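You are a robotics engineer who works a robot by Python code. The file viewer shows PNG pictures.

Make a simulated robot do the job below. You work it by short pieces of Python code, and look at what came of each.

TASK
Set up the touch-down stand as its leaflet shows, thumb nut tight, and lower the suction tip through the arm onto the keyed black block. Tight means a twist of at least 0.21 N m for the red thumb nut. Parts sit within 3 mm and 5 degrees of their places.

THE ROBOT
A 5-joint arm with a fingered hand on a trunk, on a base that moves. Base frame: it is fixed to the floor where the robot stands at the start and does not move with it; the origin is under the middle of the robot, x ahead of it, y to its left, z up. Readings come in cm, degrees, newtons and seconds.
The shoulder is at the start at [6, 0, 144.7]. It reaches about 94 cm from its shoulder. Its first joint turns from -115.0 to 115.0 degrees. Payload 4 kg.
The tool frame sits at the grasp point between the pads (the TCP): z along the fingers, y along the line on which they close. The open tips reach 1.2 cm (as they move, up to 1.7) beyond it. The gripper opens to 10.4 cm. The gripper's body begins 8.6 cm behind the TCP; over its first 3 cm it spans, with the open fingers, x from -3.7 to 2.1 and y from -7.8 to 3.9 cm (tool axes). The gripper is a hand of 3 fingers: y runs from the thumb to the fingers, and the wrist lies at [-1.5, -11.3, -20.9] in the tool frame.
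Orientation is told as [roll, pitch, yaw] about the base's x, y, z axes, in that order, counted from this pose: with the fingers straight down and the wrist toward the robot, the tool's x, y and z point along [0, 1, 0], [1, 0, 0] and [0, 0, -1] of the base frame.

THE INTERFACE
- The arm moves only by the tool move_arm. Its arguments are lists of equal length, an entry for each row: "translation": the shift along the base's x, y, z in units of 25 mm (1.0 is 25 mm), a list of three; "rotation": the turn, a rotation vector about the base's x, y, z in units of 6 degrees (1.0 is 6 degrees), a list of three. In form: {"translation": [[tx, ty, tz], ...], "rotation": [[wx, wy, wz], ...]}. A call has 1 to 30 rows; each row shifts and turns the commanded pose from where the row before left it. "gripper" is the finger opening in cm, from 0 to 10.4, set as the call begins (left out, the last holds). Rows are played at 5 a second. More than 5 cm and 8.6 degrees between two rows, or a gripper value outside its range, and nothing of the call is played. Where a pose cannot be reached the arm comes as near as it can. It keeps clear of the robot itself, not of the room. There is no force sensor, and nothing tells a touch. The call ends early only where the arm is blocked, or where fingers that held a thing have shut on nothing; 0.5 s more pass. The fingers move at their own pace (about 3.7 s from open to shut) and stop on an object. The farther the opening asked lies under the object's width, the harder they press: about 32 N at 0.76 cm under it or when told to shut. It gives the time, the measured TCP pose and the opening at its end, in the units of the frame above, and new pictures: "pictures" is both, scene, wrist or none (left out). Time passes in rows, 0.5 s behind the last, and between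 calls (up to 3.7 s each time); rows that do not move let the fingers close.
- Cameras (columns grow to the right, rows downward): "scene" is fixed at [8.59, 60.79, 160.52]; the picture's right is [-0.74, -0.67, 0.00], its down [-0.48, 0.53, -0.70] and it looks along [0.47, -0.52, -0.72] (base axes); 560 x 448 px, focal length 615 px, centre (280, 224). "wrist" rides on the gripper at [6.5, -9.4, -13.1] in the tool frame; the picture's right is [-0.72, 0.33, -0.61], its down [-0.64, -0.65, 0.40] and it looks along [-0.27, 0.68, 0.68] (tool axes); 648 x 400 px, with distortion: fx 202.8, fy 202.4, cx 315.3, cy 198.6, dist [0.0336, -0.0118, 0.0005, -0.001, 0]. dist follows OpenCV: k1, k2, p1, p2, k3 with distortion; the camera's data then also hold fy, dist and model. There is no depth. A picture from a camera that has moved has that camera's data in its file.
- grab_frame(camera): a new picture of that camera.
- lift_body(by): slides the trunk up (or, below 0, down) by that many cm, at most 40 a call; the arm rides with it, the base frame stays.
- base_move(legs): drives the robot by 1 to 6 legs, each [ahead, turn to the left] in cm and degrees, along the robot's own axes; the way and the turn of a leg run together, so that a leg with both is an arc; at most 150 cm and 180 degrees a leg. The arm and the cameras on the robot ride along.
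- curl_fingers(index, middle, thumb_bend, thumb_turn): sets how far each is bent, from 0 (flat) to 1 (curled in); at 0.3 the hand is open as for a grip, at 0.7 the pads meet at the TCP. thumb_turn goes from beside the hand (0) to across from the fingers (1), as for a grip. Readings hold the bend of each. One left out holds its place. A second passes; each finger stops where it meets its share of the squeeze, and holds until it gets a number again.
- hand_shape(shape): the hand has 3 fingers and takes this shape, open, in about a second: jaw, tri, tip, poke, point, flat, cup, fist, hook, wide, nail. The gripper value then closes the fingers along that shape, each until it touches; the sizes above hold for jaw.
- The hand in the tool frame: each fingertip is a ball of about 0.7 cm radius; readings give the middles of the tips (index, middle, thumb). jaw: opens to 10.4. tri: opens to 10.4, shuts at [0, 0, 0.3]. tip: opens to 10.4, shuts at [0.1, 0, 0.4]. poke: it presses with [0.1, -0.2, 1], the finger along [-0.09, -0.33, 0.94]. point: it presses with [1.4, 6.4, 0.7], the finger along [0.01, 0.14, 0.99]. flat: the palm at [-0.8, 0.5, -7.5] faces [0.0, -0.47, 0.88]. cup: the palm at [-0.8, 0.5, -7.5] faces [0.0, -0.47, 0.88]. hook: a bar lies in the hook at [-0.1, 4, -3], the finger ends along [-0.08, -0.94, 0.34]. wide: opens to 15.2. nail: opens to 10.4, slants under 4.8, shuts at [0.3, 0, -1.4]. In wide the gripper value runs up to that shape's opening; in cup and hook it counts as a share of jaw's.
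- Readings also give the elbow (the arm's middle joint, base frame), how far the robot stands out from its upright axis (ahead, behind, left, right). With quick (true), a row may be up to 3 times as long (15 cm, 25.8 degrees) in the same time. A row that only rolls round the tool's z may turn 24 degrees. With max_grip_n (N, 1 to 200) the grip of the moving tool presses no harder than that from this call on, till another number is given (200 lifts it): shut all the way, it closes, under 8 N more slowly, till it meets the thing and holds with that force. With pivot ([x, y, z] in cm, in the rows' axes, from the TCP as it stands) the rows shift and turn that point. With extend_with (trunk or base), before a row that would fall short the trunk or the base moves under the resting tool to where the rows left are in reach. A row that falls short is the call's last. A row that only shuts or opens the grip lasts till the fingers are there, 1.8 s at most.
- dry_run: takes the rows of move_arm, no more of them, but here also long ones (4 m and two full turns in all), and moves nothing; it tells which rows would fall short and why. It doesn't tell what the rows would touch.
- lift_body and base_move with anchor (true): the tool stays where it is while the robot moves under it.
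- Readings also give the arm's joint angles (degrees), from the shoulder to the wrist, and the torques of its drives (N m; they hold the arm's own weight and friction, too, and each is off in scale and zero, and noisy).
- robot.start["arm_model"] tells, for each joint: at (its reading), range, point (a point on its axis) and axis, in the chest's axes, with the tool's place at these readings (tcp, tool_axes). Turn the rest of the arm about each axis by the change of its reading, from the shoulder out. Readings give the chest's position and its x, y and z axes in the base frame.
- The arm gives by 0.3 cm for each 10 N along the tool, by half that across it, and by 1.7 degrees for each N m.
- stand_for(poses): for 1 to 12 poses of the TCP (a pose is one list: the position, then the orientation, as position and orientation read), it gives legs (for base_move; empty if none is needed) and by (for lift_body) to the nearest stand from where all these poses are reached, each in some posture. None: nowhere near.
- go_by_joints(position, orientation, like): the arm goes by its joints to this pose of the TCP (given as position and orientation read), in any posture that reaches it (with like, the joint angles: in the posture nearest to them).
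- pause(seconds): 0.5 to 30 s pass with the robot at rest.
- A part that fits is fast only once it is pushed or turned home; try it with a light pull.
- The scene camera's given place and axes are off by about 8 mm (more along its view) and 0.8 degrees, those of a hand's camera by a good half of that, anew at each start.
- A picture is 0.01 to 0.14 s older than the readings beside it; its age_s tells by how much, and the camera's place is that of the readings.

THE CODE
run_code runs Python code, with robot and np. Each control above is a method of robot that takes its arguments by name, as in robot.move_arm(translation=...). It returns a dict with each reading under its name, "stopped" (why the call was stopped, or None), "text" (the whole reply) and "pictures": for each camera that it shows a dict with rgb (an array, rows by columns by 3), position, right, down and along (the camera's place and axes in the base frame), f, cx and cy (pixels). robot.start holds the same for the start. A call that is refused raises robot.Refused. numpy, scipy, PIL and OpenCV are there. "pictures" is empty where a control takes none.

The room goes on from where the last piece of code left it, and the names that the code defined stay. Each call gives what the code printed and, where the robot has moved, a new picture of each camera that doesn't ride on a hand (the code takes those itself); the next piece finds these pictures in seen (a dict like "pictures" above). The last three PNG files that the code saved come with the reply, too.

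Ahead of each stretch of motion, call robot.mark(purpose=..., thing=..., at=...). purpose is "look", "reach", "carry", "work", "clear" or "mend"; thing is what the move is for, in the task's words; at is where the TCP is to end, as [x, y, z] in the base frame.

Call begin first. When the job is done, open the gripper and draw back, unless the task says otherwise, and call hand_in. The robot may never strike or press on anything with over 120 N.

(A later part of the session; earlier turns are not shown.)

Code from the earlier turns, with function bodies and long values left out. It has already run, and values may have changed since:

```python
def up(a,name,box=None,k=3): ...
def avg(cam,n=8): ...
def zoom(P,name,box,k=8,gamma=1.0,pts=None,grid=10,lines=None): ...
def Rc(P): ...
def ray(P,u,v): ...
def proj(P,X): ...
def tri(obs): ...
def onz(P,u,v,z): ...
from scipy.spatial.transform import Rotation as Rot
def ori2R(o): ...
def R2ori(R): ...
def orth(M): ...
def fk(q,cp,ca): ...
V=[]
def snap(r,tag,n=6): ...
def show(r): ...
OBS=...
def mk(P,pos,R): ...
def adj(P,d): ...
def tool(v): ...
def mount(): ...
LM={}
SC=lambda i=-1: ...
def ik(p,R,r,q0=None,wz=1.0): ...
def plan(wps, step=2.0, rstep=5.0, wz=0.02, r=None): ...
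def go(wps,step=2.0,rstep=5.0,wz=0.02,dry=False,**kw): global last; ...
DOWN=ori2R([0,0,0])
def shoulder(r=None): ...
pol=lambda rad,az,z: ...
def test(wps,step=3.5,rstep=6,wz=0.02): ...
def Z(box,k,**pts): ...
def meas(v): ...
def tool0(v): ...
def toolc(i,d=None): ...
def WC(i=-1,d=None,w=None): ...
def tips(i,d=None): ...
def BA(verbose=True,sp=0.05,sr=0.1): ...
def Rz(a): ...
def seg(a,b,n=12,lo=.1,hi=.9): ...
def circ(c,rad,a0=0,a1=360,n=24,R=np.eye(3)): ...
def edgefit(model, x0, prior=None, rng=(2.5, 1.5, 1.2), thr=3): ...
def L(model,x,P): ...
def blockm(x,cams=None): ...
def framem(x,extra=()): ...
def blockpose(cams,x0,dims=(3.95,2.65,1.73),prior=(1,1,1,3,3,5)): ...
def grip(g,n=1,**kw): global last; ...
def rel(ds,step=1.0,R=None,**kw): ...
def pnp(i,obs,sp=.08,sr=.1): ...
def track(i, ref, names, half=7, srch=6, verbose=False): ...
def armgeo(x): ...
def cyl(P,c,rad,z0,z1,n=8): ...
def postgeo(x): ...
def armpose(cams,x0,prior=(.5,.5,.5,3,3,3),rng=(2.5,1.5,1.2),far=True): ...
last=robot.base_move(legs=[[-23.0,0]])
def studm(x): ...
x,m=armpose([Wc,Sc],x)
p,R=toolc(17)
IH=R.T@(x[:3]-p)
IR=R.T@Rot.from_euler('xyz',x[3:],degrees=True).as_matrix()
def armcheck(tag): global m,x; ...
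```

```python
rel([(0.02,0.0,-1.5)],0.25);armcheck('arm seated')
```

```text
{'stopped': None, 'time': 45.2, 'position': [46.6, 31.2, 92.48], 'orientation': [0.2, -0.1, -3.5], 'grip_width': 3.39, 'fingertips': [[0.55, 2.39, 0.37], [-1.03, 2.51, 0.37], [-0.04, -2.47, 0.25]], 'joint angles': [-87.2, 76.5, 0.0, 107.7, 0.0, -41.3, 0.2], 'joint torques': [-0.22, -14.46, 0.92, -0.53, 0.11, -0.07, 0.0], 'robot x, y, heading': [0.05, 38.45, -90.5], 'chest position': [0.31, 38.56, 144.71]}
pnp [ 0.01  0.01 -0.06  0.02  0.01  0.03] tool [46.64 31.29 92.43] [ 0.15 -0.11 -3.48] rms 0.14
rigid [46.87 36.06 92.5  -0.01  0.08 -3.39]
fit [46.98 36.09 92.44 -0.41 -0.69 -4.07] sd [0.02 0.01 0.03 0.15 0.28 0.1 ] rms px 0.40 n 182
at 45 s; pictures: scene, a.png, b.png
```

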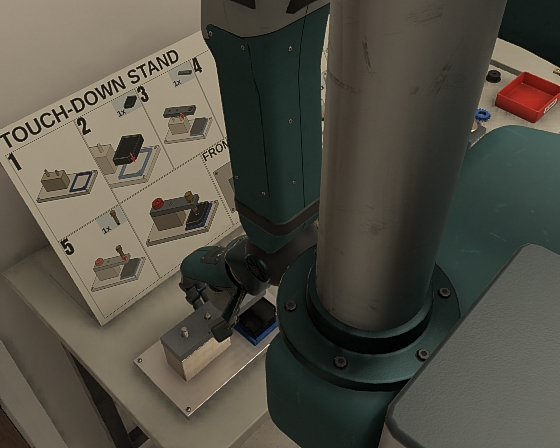

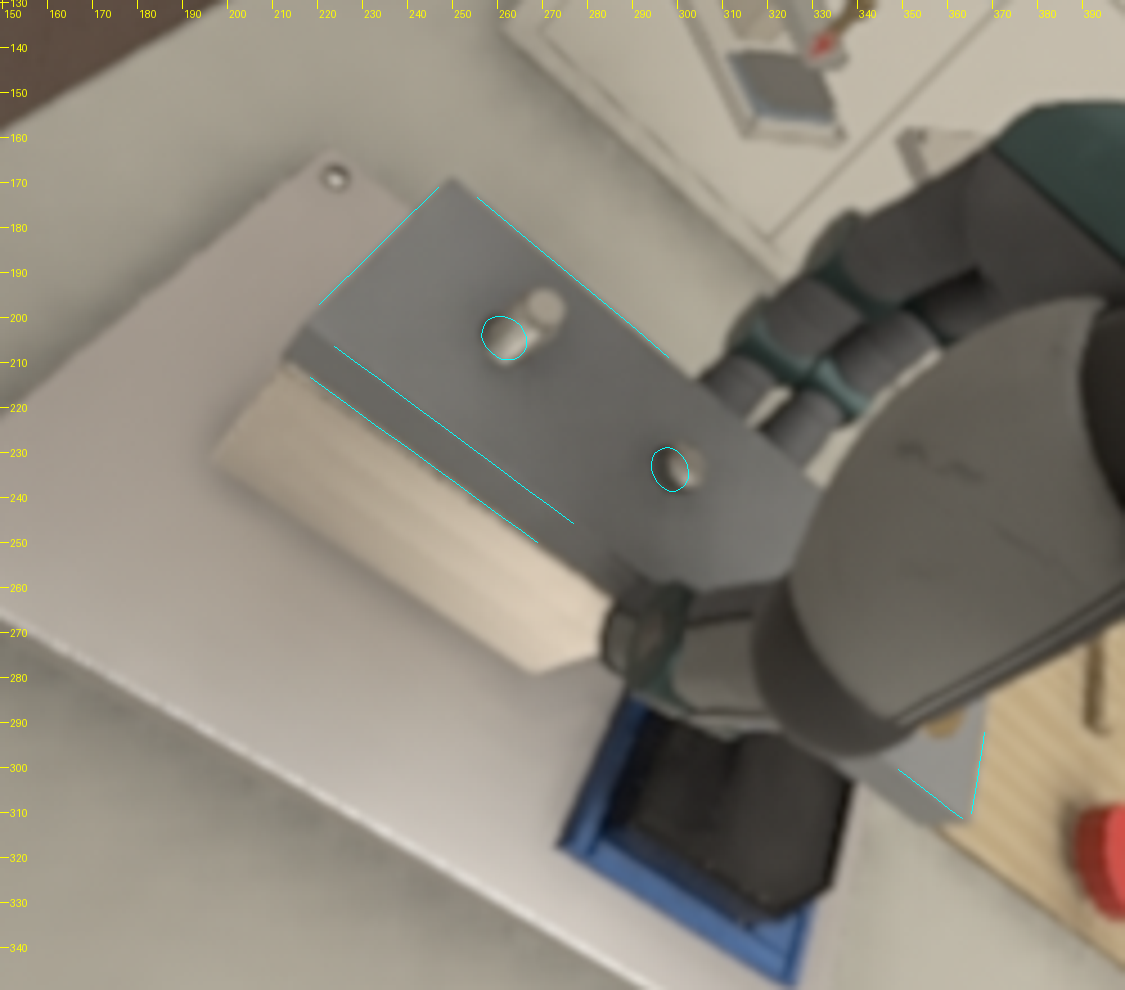

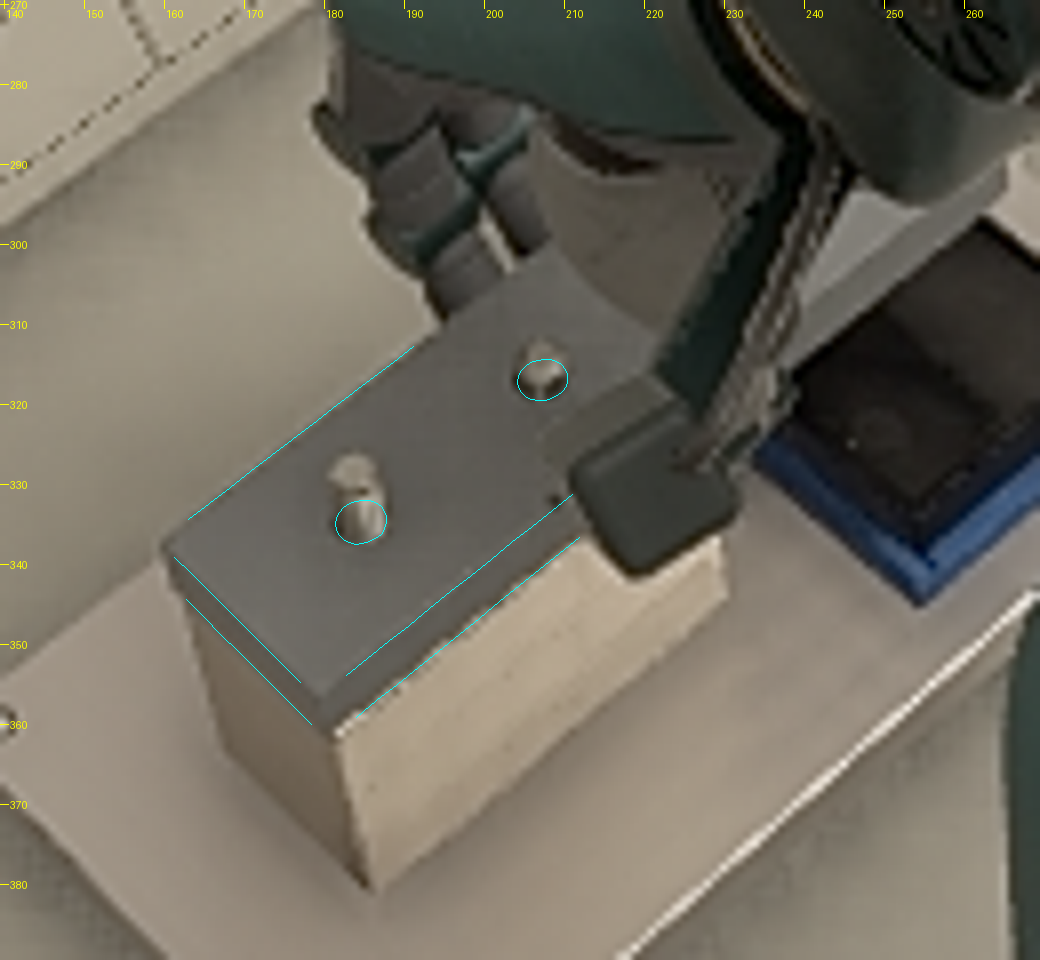

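```python
robot.mark(purpose='clear',thing='arm',at=[47,27,97])
grip(5.6)
rel([(0,0,2.5),(0.2,-1.5,4.2),(0.5,-5,4.8)],1.3,R=DOWN);snap(last,'arm released')
def cylm(P,c,rad,h,R=np.eye(3),hole=None,n=30):
    # top circle, near half of the bottom circle
    c=np.array(c);d=R.T@(P['position']-c);a=np.degrees(np.arctan2(d[1],d[0]))
    o=[(P,*circ(c,rad,n=n,R=R)),(P,*circ(c-R[:,2]*h,rad,a-75,a+75,n//2,R=R))]
    if hole:o.append((P,*circ(c,hole,R=R)))
    return o
cams=[SC(2)]+[WC(i) for i in (3,12,13,15,17,8)]
nm=lambda x:sum([cylm(P,x[:3],x[3],x[4],hole=x[5]) for P in cams],[])
NG=edgefit(nm,[*LM['nut'],1.5,1.55,.42])
zoom(cams[1],'a.png',(90,40,160,100),12,0.7,lines=L(nm,NG,cams[1]))
cams=[SC(2)]+[WC(i) for i in (3,13,15,1)]
tm=lambda x:sum([cylm(P,x[:3],x[3],x[4])+cyl(P,x[6:8],x[5],88.6,90.2)+cyl(P,x[:2],x[3],91.2,92.4) for P in cams],[])
TG=edgefit(tm,[*LM['tip'],1.0,1.7,.65,*LM['tip'][:2]])
zoom(cams[1],'b.png',(170,60,260,160),10,0.7,lines=L(tm,TG,cams[1]))
zoom(WC(),'c.png',(0,0,648,400),2,0.7,grid=50)
```

```text
{'stopped': None, 'time': 46.4, 'position': [46.55, 31.41, 92.19], 'orientation': [0.2, 0.0, -3.5], 'grip_width': 5.68, 'fingertips': [[0.58, 3.51, 0.4], [-1.01, 3.49, 0.37], [0.0, -3.67, 0.33]], 'joint angles': [-87.2, 77.0, 0.0, 107.3, 0.0, -41.3, 0.2], 'joint torques': [-0.18, -17.45, 0.83, -0.82, 0.17, -0.7, 0.0], 'robot x, y, heading': [0.05, 38.45, -90.4], 'chest position': [0.33, 38.56, 144.69]}
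{'stopped': None, 'time': 48.2, 'position': [47.17, 26.15, 96.97], 'orientation': [-0.2, -0.1, -9.0], 'grip_width': 5.71, 'fingertips': [[0.58, 3.51, 0.4], [-1.01, 3.49, 0.37], [0.0, -3.67, 0.33]], 'joint angles': [-81.2, 68.9, 0.0, 112.4, 0.0, -38.4, -0.4], 'joint torques': [0.52, -17.42, 0.87, -1.43, 0.2, -0.74, -0.02], 'robot x, y, heading': [0.05, 38.45, -90.5], 'chest position': [0.34, 38.53, 144.7]}
fit [48.55 10.65 87.12  1.54  1.08  0.43] sd [0.   0.   0.01 0.   0.01 0.  ] rms px 0.35 n 462
fit [49.04  2.93 92.57  1.08  1.49  0.68 49.05  2.93] sd [0.   0.   0.01 0.   0.01 0.   0.   0.01] rms px 0.34 n 350
at 48 s; pictures: scene, a.png, b.png, c.png
```

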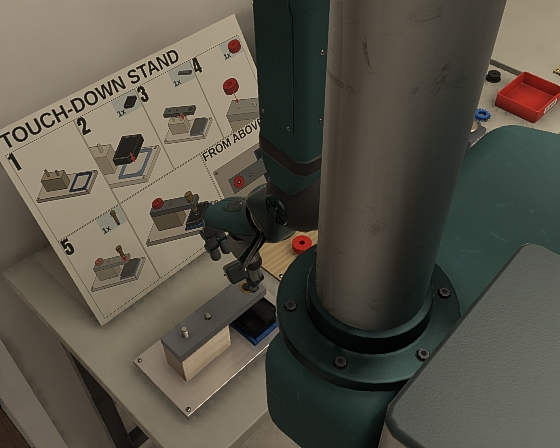

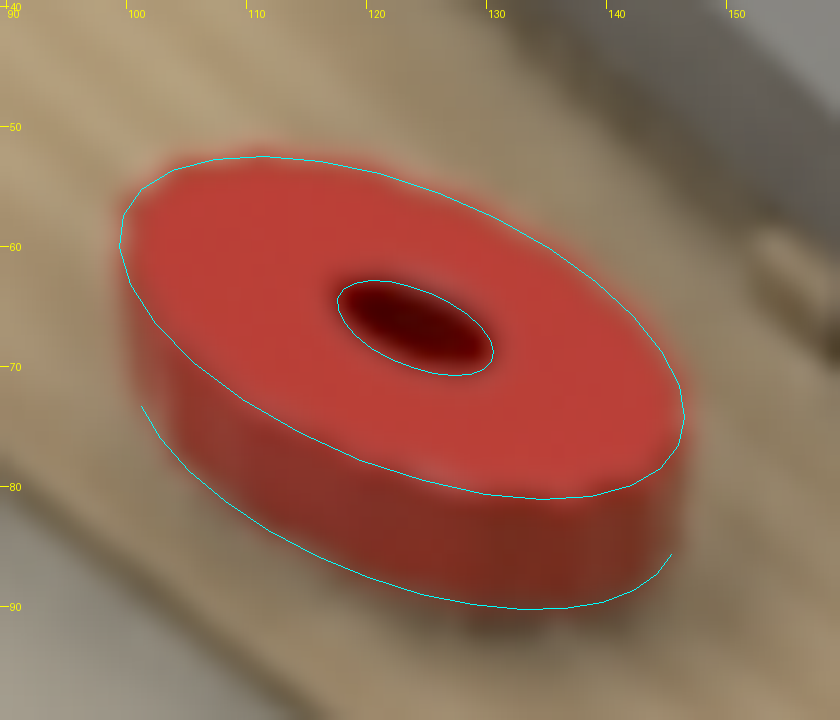

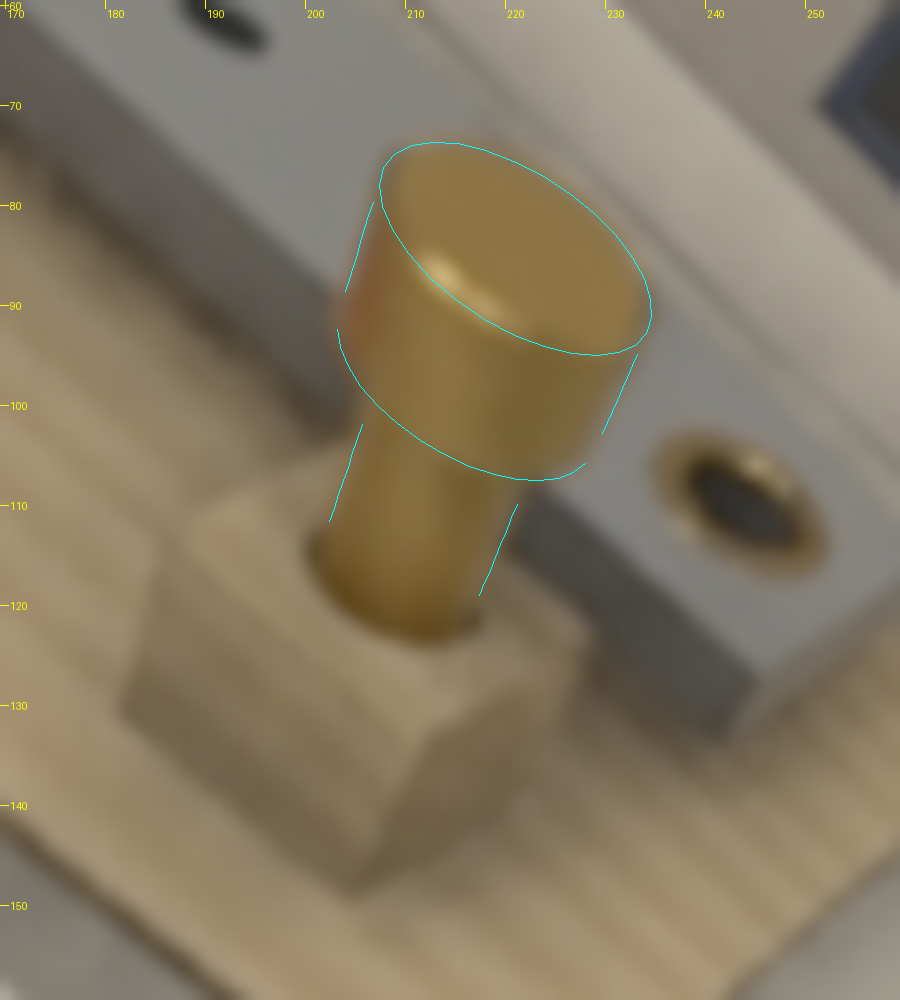

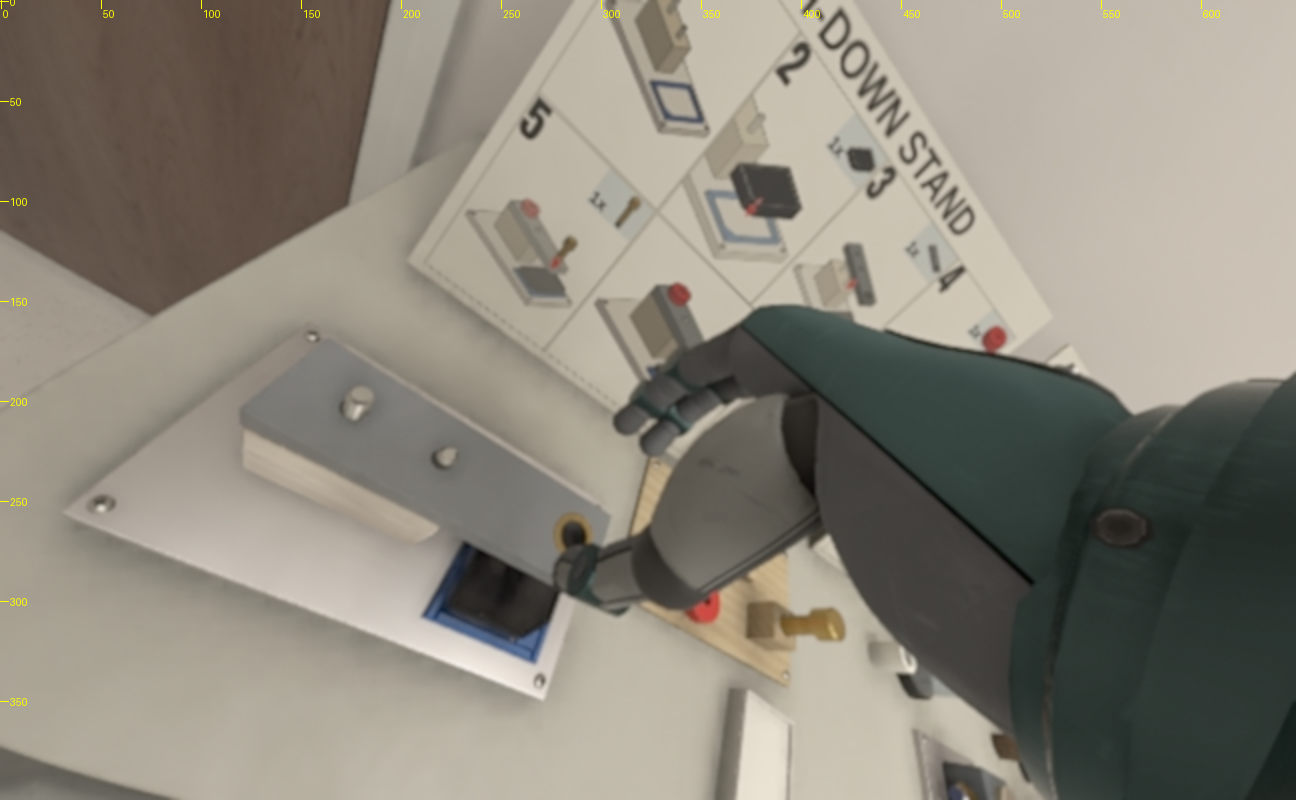

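```python
robot.mark(purpose='reach',thing='red thumb nut',at=[48.55,10.65,86.9])
last=robot.hand_shape(shape='tip');show(last)
go([([47.8,20,96.3],DOWN,1.5),([48.3,14,93.5],DOWN,1.5),([48.55,11,90.8],DOWN,1.2),([48.55,10.65,89.2],DOWN,.6)],gripper=4.6);snap(last,'over nut')
pnp(-1,track(-1,12,['pFR','tFL','tNL','lnut','lbl','lpin'],verbose=True));print(tips(-1))
zoom(WC(),'c.png',(0,0,648,400),2,0.7,grid=50,pts=proj(WC(),tips(-1)))
```

```text
{'stopped': None, 'time': 49.1, 'position': [47.15, 26.13, 96.97], 'orientation': [-0.3, -0.1, -9.0], 'grip_width': 9.69, 'fingertips': [[0.02, 5.81, 0.18], [-0.88, -0.42, -4.26], [0.05, -5.86, 0.18]], 'joint angles': [-81.2, 68.9, 0.0, 112.4, 0.0, -38.4, -0.5], 'joint torques': [-0.35, -16.95, 0.82, -1.14, 0.19, -0.74, 0.08], 'robot x, y, heading': [0.05, 38.45, -90.5], 'chest position': [0.33, 38.56, 144.7]}
{'stopped': None, 'time': 53.2, 'position': [48.43, 10.91, 89.21], 'orientation': [0.1, 0.2, -25.9], 'grip_width': 4.5, 'fingertips': [[-0.05, 2.94, 0.46], [-0.94, -0.4, -4.75], [-0.07, -3.1, 0.33]], 'joint angles': [-64.7, 83.1, 0.0, 90.7, 0.0, -30.6, 0.1], 'joint torques': [0.32, -18.24, 0.54, -2.12, 0.16, -0.81, -0.09], 'robot x, y, heading': [0.05, 38.45, -90.5], 'chest position': [0.34, 38.58, 144.7]}
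pFR 0.91 [-0.5  1. ]
tFL 0.77 [0.01 0.46]
tNL 0.88 [-1.12  1.24]
lnut 0.94 [-0.13  0.44]
lbl 0.98 [-0.35  0.47]
lpin 0.24 [ 5.28 -6.58]
pnp [ 0.08 -0.02  0.02  0.01  0.01  0.  ] tool [48.58 10.83 89.2 ] [  0.05   0.23 -25.91] rms 0.21
[[51.21  9.51 88.73]
 [47.83 10.15 93.95]
 [45.76 12.13 88.88]]
at 53 s; pictures: scene, c.png
```

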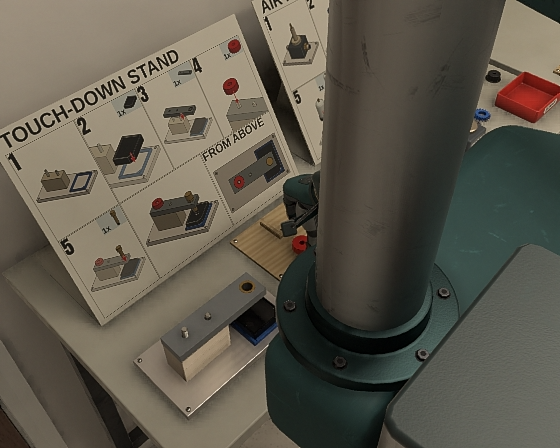

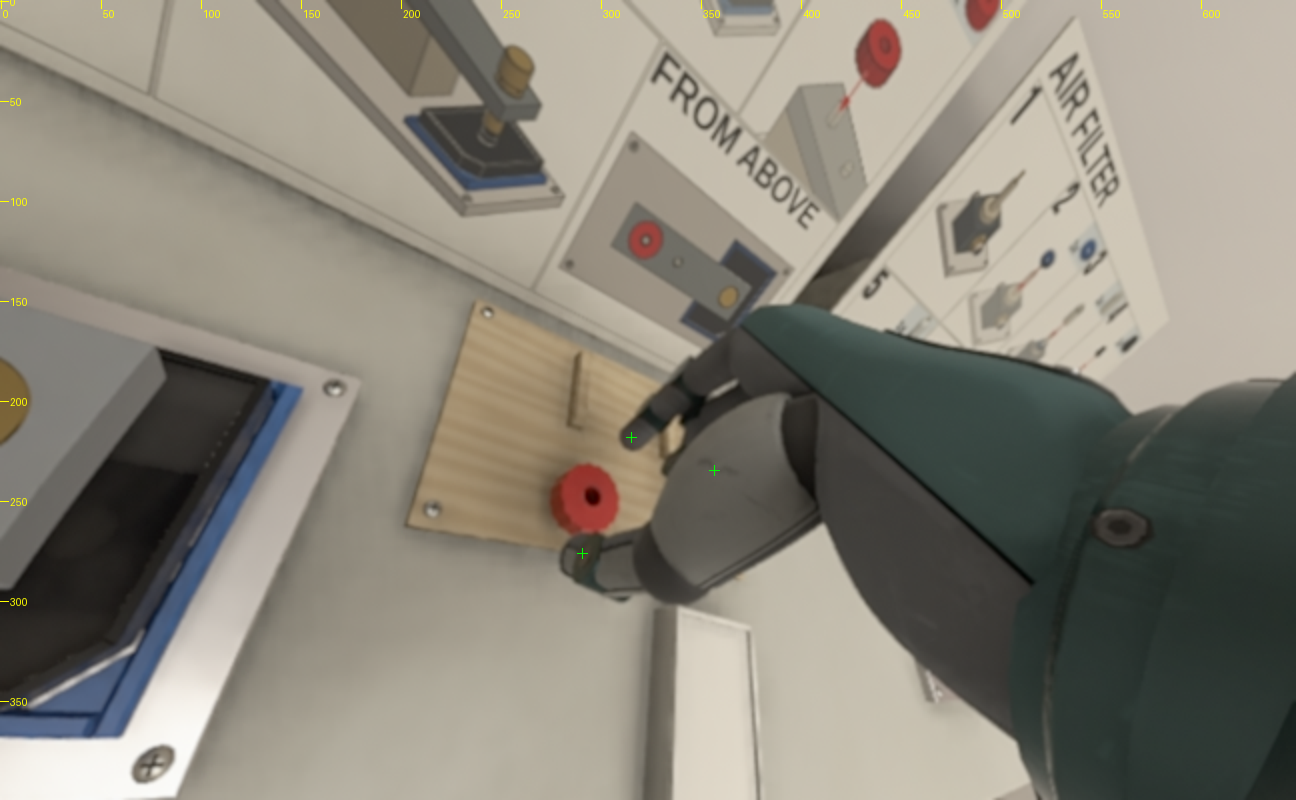

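```python
iN=len(V)-1
def nutpose(cams,x0,prior=(.5,.5,.5,4,4),rng=(3,2,1.2),mask=None):
    def m(x):
        R=Rot.from_euler('xy',x[3:5],degrees=True).as_matrix();o=sum([cylm(P,x[:3],1.54,1.1,R,.43) for P in cams],[])
        if mask is not None:
            o0=sum([cylm(P,x0[:3],1.54,1.1,np.eye(3),.43) for P in cams],[]);o=[(P,X[k],T[k]) for (P,X,T),(_,X0,_) in zip(o,o0) for k in [mask(P,X0)] if k.any()]
        return o
    return edgefit(m,x0,prior,rng),m
x,m=nutpose([WC()],np.r_[NG[:3],0,0],(.5,.5,.01,.01,.01))
p,R=toolc(-1);d=x[:3]-p;d[2]=86.92-p[2];print(d)
rel([(d[0],d[1],-.6),d],0.45,R=DOWN);snap(last,'at nut')
pnp(-1,track(-1,iN,['pFR','tFL','tNL','lnut','lbl','lpin','pNR']));print(tips(-1))
p,R=toolc(-1);print('nut in tool',R.T@(x[:3]-p))
zoom(WC(),'c.png',(250,190,370,310),8,0.7,pts=proj(WC(),tips(-1)))
```

```text
fit [48.58 10.63 87.12  0.    0.  ] sd [0.01 0.01 0.01 0.01 0.01] rms px 0.34 n 67
[-0.   -0.2  -2.28]
{'stopped': None, 'time': 54.7, 'position': [48.59, 10.51, 87.12], 'orientation': [-0.1, -0.2, -25.9], 'grip_width': 4.5, 'fingertips': [[-0.05, 2.94, 0.46], [-0.94, -0.4, -4.75], [-0.07, -3.1, 0.33]], 'joint angles': [-64.5, 86.9, 0.0, 87.0, 0.0, -31.2, -0.2], 'joint torques': [0.09, -18.66, 0.99, -2.26, 0.2, -0.83, 0.0], 'robot x, y, heading': [0.05, 38.45, -90.5], 'chest position': [0.33, 38.55, 144.7]}
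pnp [-0.08  0.04 -0.02 -0.   -0.    0.02] tool [48.48 10.58 87.05] [ -0.14  -0.24 -25.88] rms 0.06
[[51.1   9.25 86.6 ]
 [47.7   9.93 91.8 ]
 [45.66 11.87 86.7 ]]
nut in tool [ 0.09  0.07 -0.07]
at 55 s; pictures: scene, c.png
```

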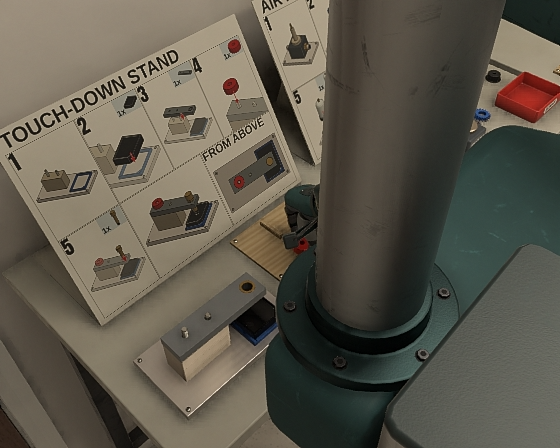

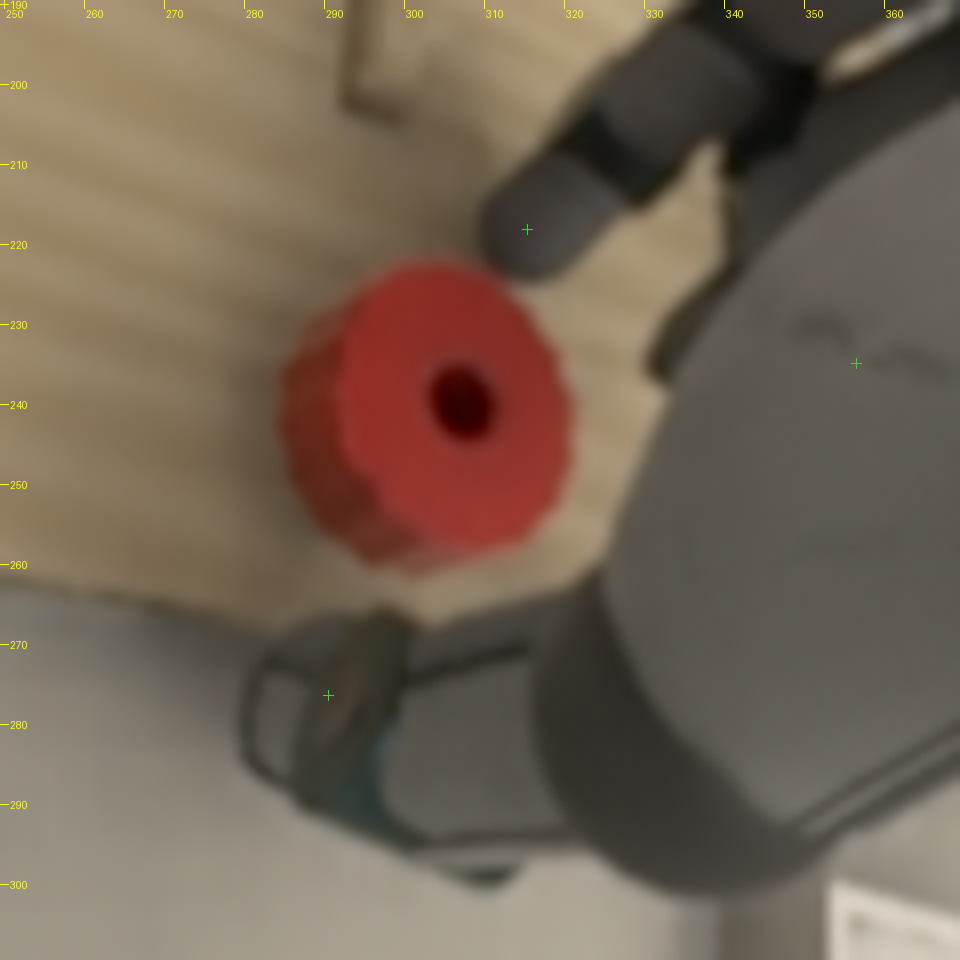

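```python
rel([(0.14,0.05,-0.06)],0.45)
grip(2.0,max_grip_n=12);snap(last,'nut gripped')
robot.mark(purpose='carry',thing='red thumb nut',at=[46.9,36.1,94.5])
rel([(0,0,2.4)],0.6);snap(last,'nut lifted')
pnp(-1,track(-1,iN,['pFR','tFL','tNL','lnut','lbl','lpin','pNR']))
p,R=toolc(-1);Wc=WC();x,m=nutpose([Wc],np.r_[p+R@[0,0,-.12],0,0],(.3,.3,.05,3,3));print('nut in tool',R.T@(x[:3]-p))
zoom(WC(-2),'b.png',(250,190,370,310),8,0.7)
zoom(Wc,'c.png',(250,190,370,310),8,0.7,lines=L(m,x,Wc))
```

```text
{'stopped': None, 'time': 55.3, 'position': [48.5, 10.73, 86.87], 'orientation': [0.0, -0.2, -25.9], 'grip_width': 4.5, 'fingertips': [[-0.05, 2.94, 0.46], [-0.94, -0.4, -4.75], [-0.07, -3.1, 0.33]], 'joint angles': [-64.6, 87.2, 0.0, 86.6, 0.0, -31.0, -0.1], 'joint torques': [-0.26, -18.36, 1.05, -1.88, 0.15, -0.67, 0.02], 'robot x, y, heading': [0.05, 38.45, -90.5], 'chest position': [0.33, 38.56, 144.7]}
{'stopped': None, 'time': 56.4, 'position': [48.48, 10.74, 86.86], 'orientation': [0.0, -0.2, -25.9], 'grip_width': 2.9, 'fingertips': [[0.03, 1.93, 0.35], [-0.9, -0.37, -5.26], [0.03, -2.06, 0.31]], 'joint angles': [-64.6, 87.2, 0.0, 86.6, 0.0, -31.0, -0.1], 'joint torques': [-0.03, -18.82, 0.66, -2.01, 0.16, -0.81, -0.03], 'robot x, y, heading': [0.05, 38.45, -90.5], 'chest position': [0.33, 38.56, 144.7]}
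{'stopped': None, 'time': 57.8, 'position': [48.58, 10.58, 89.18], 'orientation': [0.0, -0.2, -25.9], 'grip_width': 2.9, 'fingertips': [[0.03, 1.93, 0.35], [-0.96, -0.27, -5.94], [0.03, -2.06, 0.31]], 'joint angles': [-64.6, 83.2, 0.0, 90.5, 0.0, -31.0, 0.0], 'joint torques': [-0.33, -18.92, 1.0, -2.11, 0.15, -0.71, 0.03], 'robot x, y, heading': [0.05, 38.45, -90.5], 'chest position': [0.33, 38.57, 144.7]}
pnp [ 0.09  0.03  0.02 -0.03 -0.02  0.07] tool [48.74 10.65 89.19] [ -0.03  -0.27 -25.85] rms 0.07
fit [48.7  10.62 89.53  1.55  0.55] sd [0.03 0.04 0.06 0.68 0.84] rms px 0.43 n 60
nut in tool [-0.04 -0.03 -0.34]
at 58 s; pictures: scene, b.png, c.png
```

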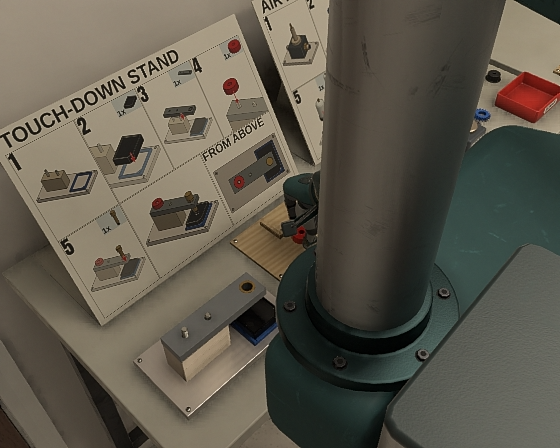

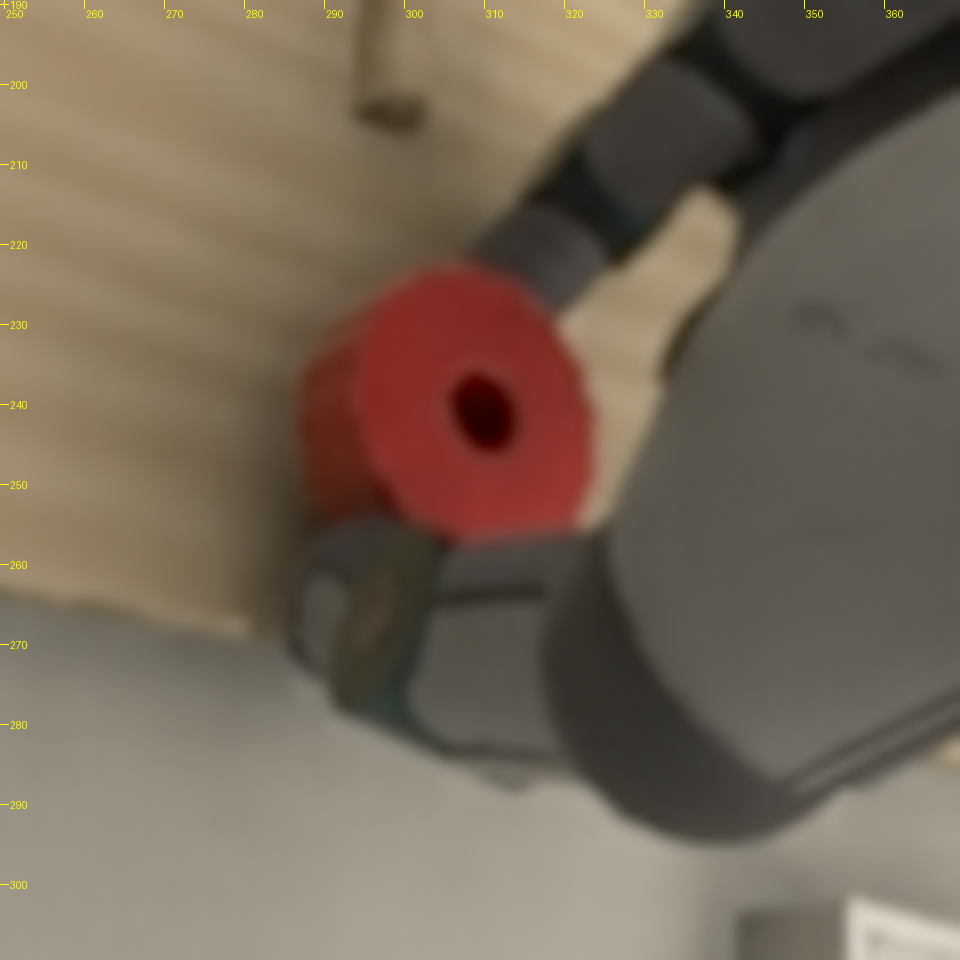

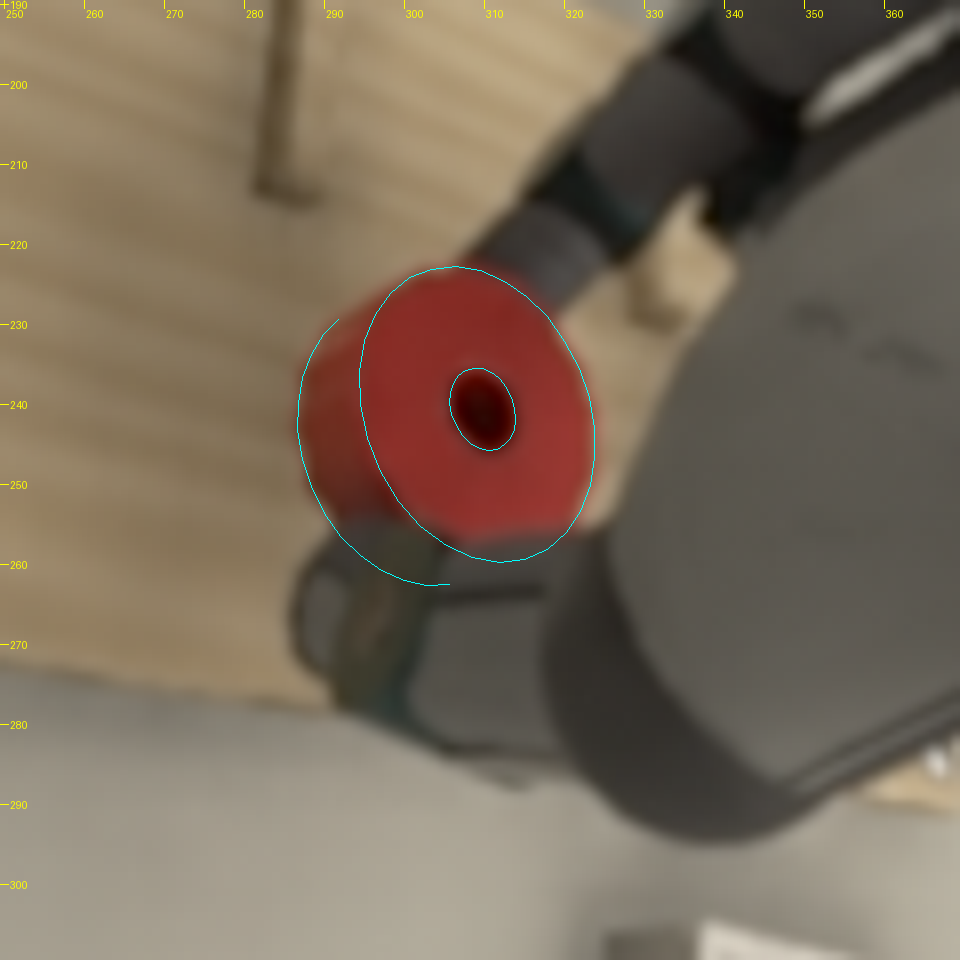

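```python
go([([48.5,12.5,93],DOWN,1.8),([48.2,17,95.8],DOWN,2.2),([47.7,25,96.8],DOWN,2.4),([47.1,33.5,96.6],DOWN,2),([46.93,35.8,96.2],DOWN,.9),([46.93,36.1,95.7],DOWN,.3)]);snap(last,'nut over stud')
def standpnp():
    o=track(-1,17,['pNL','pFL','pNR','tNL','cNR','tNR']);pnp(-1,o);return o
o=standpnp();print(o.keys())
def nmask(P,X):
    if 'dist' in P: return proj(P,X)[:,1]<252.5
    return np.ones(len(X),bool)
p,R=toolc(-1);Wc,Sc=WC(),SC();x,m=nutpose([Wc],np.r_[p+R@[0,0,-.26],0,0],(.3,.3,.03,3,3),mask=nmask);print('nut in tool',R.T@(x[:3]-p))
zoom(Wc,'a.png',(130,170,400,400),4.5,0.7,lines=L(m,x,Wc),pts=proj(Wc,[LM[n] for n in o]))
zoom(Sc,'b.png',(150,280,240,370),11,0.7,lines=[proj(Sc,X) for _,X,_ in cylm(Sc,x[:3],1.54,1.1,hole=.43)])
```

```text
{'stopped': None, 'time': 62.1, 'position': [46.92, 36.06, 95.86], 'orientation': [0.3, 0.2, 2.2], 'grip_width': 2.9, 'fingertips': [[0.03, 1.93, 0.35], [-0.96, -0.27, -5.94], [0.03, -2.06, 0.31]], 'joint angles': [-93.1, 70.7, 0.0, 111.6, 0.0, -39.1, 0.5], 'joint torques': [-0.2, -16.92, 0.71, -0.89, 0.18, -0.82, 0.03], 'robot x, y, heading': [0.05, 38.45, -90.5], 'chest position': [0.33, 38.58, 144.7]}
pnp [ 0.01 -0.05  0.02 -0.01 -0.01 -0.01] tool [47.01 36.1  95.84] [0.27 0.21 2.18] rms 0.06
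dict_keys(['pNL', 'pFL'])
fit [46.94 36.07 96.25  2.12  1.96] sd [0.06 0.04 0.09 0.84 0.91] rms px 0.43 n 51
nut in tool [-0.02 -0.07 -0.4 ]
at 62 s; pictures: scene, a.png, b.png
```

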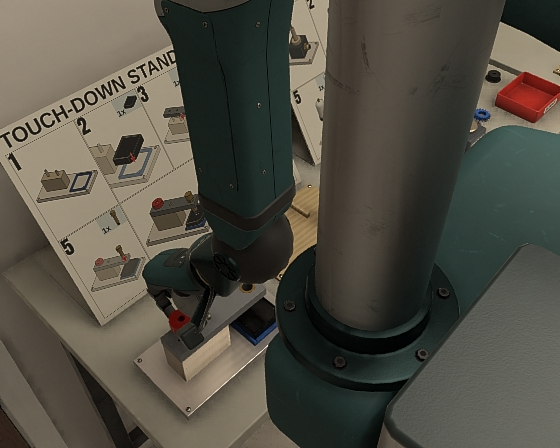

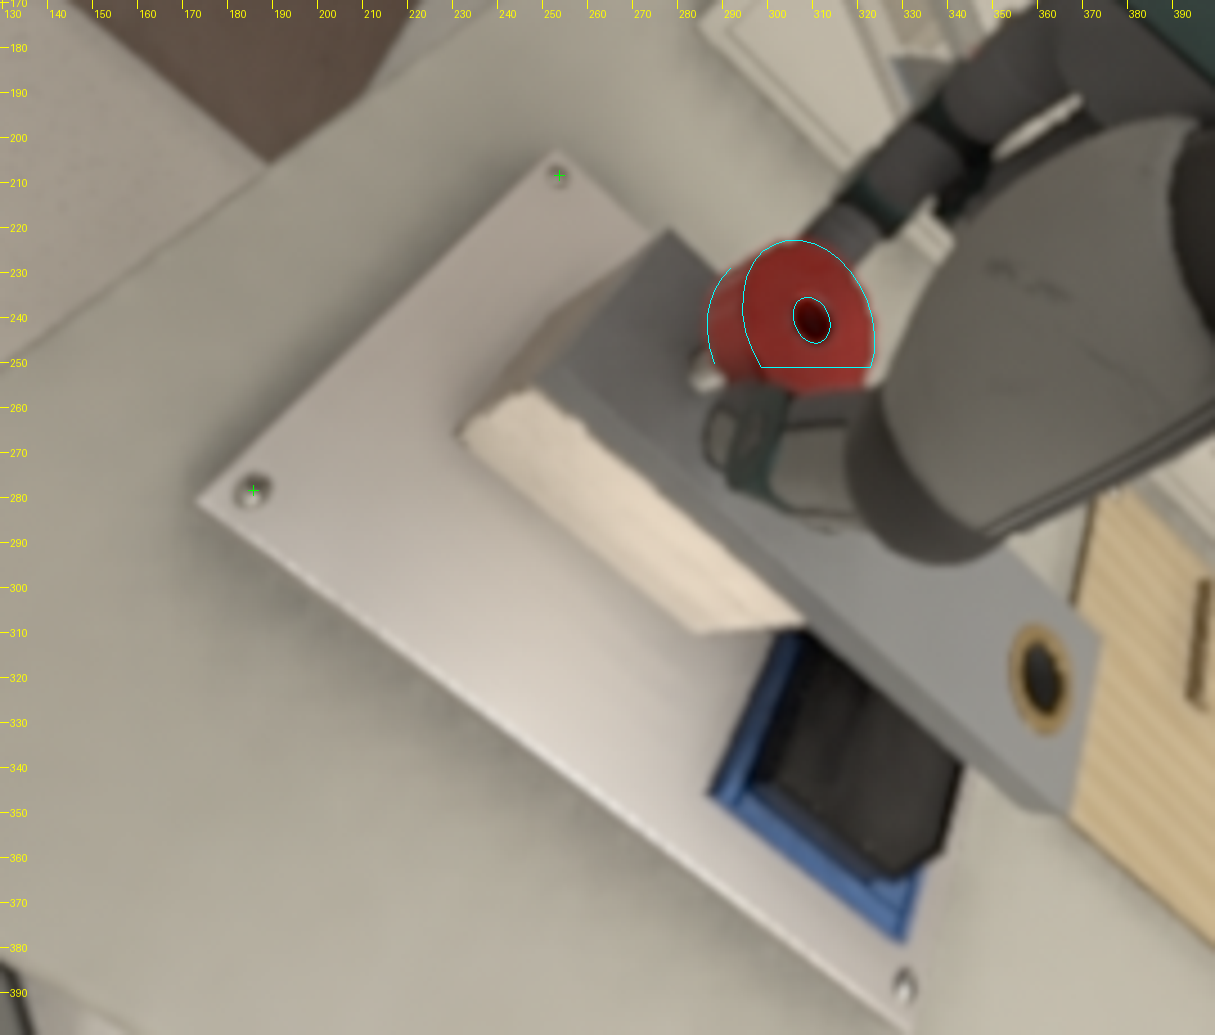

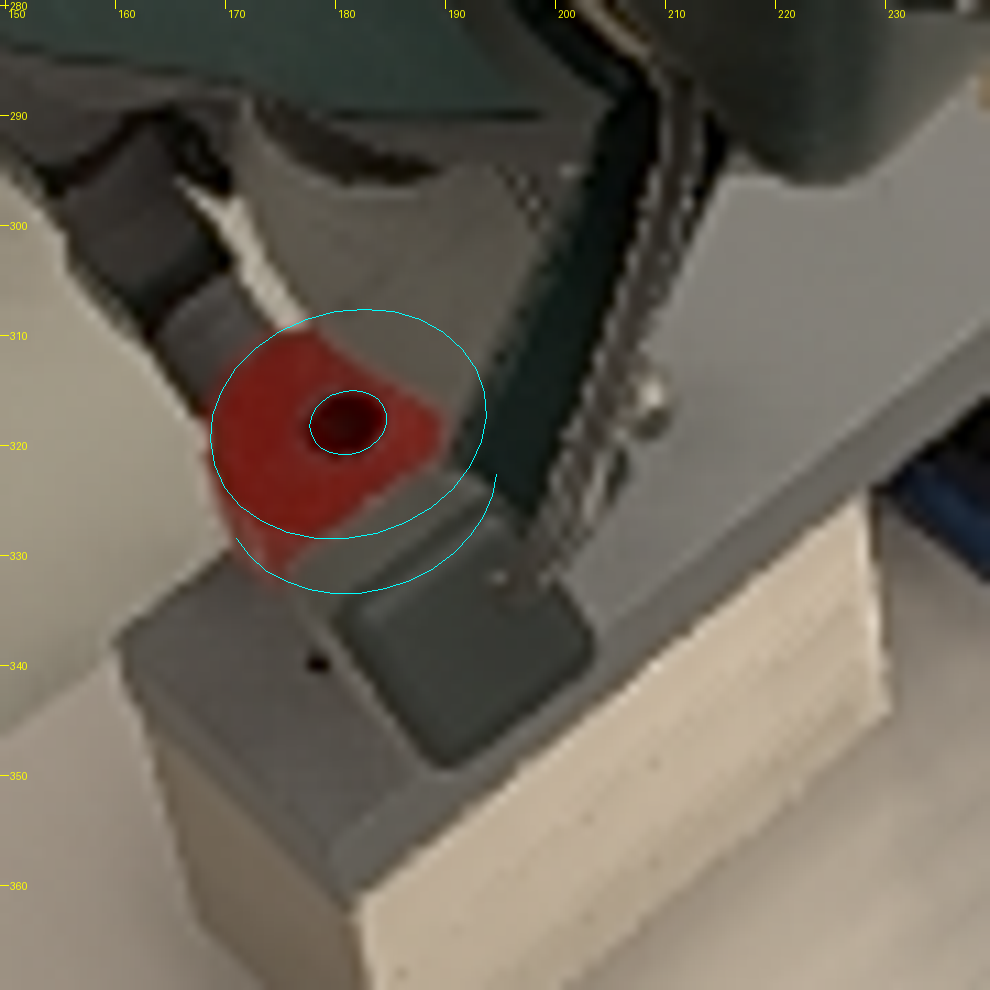

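```python
iS=len(V)-1
pnp(iS-2,track(iS-2,iN,['pFR','tFL','tNL','lnut','lbl','lpin','pNR']))
p,R=toolc(iS-2);x,m=nutpose([WC(iS-2)],np.r_[NG[:3],0,0],(.3,.3,.001,.01,.01),mask=nmask);NH=R.T@(x[:3]-p);print('nut in tool',NH)
o.update(Z((130,170),4.5,pNR=(904,986),cNL=(194,501)));pnp(iS,o);OBS[iS]=o
p,R=toolc(iS);x,m=nutpose([WC(iS)],np.r_[p+R@NH,0,0],(.3,.3,.001,2,2),mask=nmask);print(p+R@NH,onz(SC(iS),181.1,317.9,x[2]))
print('h3',onz(WC(iS),*Z((130,170),4.5,a=(1040,679))['a'],92.43))
LM['H3']=onz(WC(iS),*Z((130,170),4.5,a=(1040,679))['a'],92.43)
LM['frNL']=onz(WC(iS),*Z((130,170),4.5,a=(712,793))['a'],86.5)
def standpnp(ref=None):
    o=track(-1,ref or iS,['pNL','pFL','pNR','cNL','H3','frNL'],srch=4);pnp(-1,o);return o
```

```text
pnp [ 0.08 -0.06  0.04 -0.03 -0.01  0.03] tool [48.64 10.66 86.88] [ -0.07  -0.22 -25.86] rms 0.12
fit [48.62 10.56 87.12  0.   -0.  ] sd [0.01 0.01 0.   0.01 0.01] rms px 0.39 n 52
nut in tool [-0.1   0.03 -0.24]
pnp [ 0.02 -0.06  0.   -0.01 -0.01 -0.03] tool [47.02 36.09 95.83] [0.27 0.21 2.17] rms 0.17
fit [47.07 35.99 96.06  1.77  1.  ] sd [0.01 0.01 0.   0.85 0.76] rms px 0.43 n 51
[47.05 35.99 96.06] [47.06 36.01 96.06]
h3 [46.19 25.23 92.43]
at 62 s; pictures: none, as the robot has not moved
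```

```python
def nutcheck(tag,held=True):
    global x,m
    snap(last,tag);o=standpnp();p,R=toolc(-1);Wc,Sc=WC(),SC()
    if held:
        print('rigid',p+R@NH);x,m=nutpose([Wc],np.r_[p+R@NH,0,0],(.05,.05,.05,4,4),mask=nmask)
    zoom(Wc,'a.png',(240,190,360,310),8,0.6)
    zoom(Sc,'b.png',(150,290,230,370),10,0.6)
rel([(-0.15,0.08,-0.25),(-0.15,0.08,-1.2)],0.17);nutcheck('nut on stud')
```

```text
{'stopped': None, 'time': 64.1, 'position': [46.89, 36.28, 94.67], 'orientation': [0.3, 0.0, 2.5], 'grip_width': 2.9, 'fingertips': [[0.03, 1.93, 0.35], [-0.96, -0.27, -5.94], [-0.04, -2.06, 0.36]], 'joint angles': [-93.3, 72.8, 0.0, 110.1, 0.0, -39.9, 0.3], 'joint torques': [-0.69, -16.54, 0.7, -1.08, 0.12, -0.61, 0.12], 'robot x, y, heading': [0.05, 38.45, -90.5], 'chest position': [0.31, 38.54, 144.69]}
pnp [ 0.01 -0.04 -0.03 -0.01  0.01 -0.  ] tool [46.92 36.26 94.62] [0.21 0.02 2.51] rms 0.09
rigid [46.95 36.16 94.86]
fit [46.88 36.25 94.95 -5.04 -0.28] sd [0.05 0.03 0.07 0.93 0.98] rms px 0.40 n 53
at 64 s; pictures: scene, a.png, b.png
```

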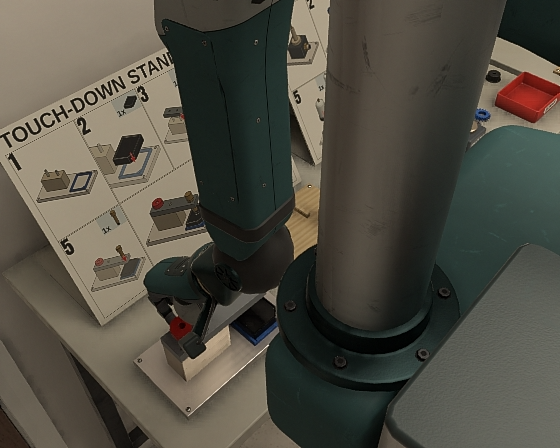

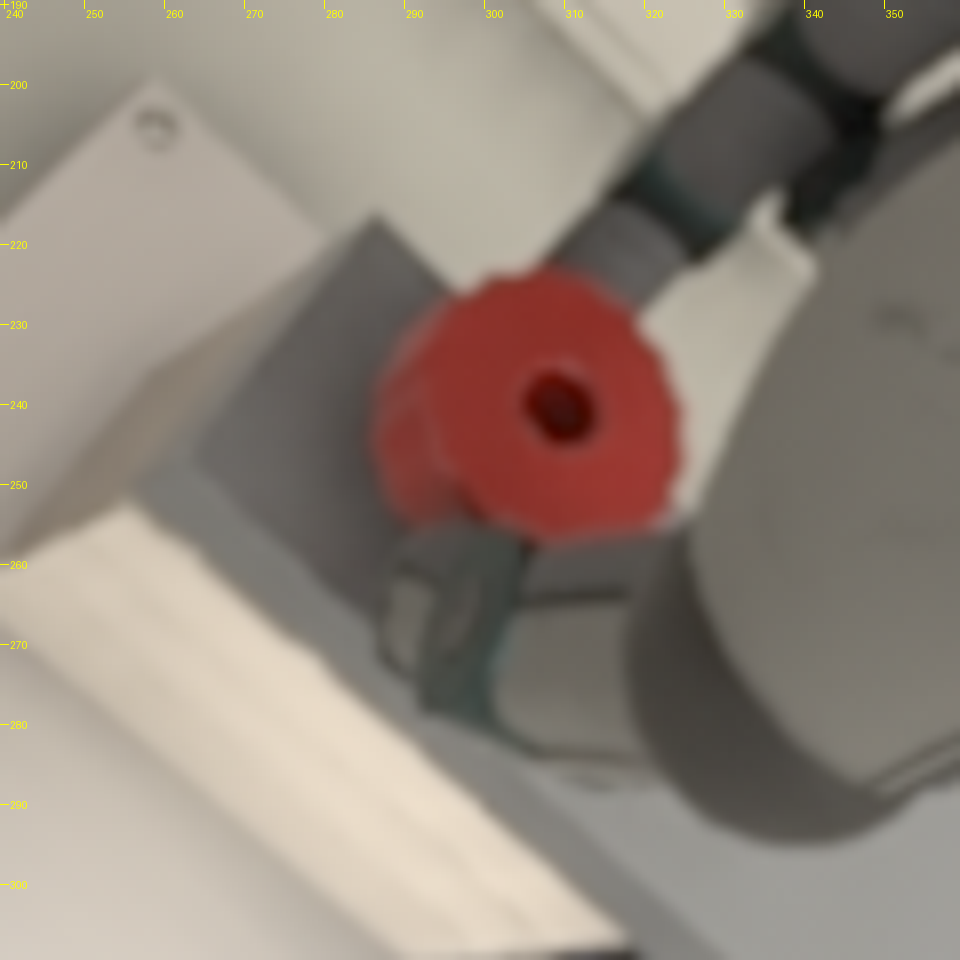

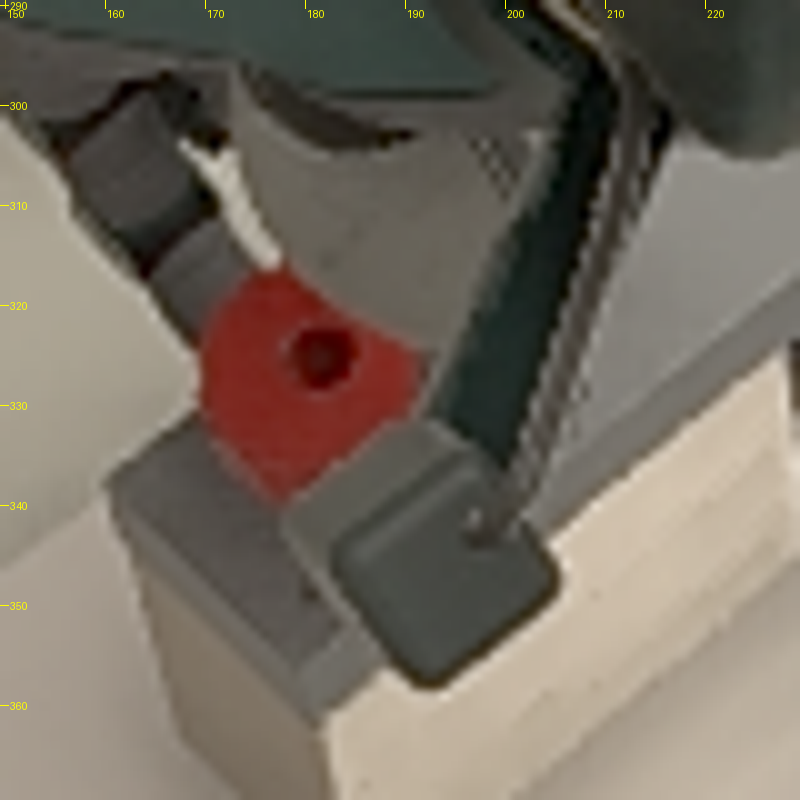

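```python
rel([(-0.02,-0.1,-0.03),(-0.02,-0.1,-0.3)],0.1);nutcheck('nut on stud 2')
```

```text
{'stopped': None, 'time': 65.3, 'position': [46.85, 35.93, 94.28], 'orientation': [0.1, 0.1, 2.5], 'grip_width': 2.91, 'fingertips': [[0.03, 1.93, 0.35], [-0.96, -0.27, -5.94], [0.03, -1.91, 0.18]], 'joint angles': [-93.2, 73.3, 0.0, 109.8, 0.0, -40.1, 0.2], 'joint torques': [-1.12, -15.81, 0.7, -0.65, 0.18, -0.32, 0.08], 'robot x, y, heading': [0.05, 38.45, -90.5], 'chest position': [0.32, 38.51, 144.67]}
pnp [-0.03  0.08  0.01  0.01  0.01 -0.02] tool [46.87 36.13 94.28] [0.11 0.06 2.45] rms 0.10
rigid [46.9  36.03 94.51]
fit [46.86 36.04 94.63  1.19  0.28] sd [0.04 0.02 0.06 0.83 0.93] rms px 0.37 n 53
at 65 s; pictures: scene, a.png, b.png
```

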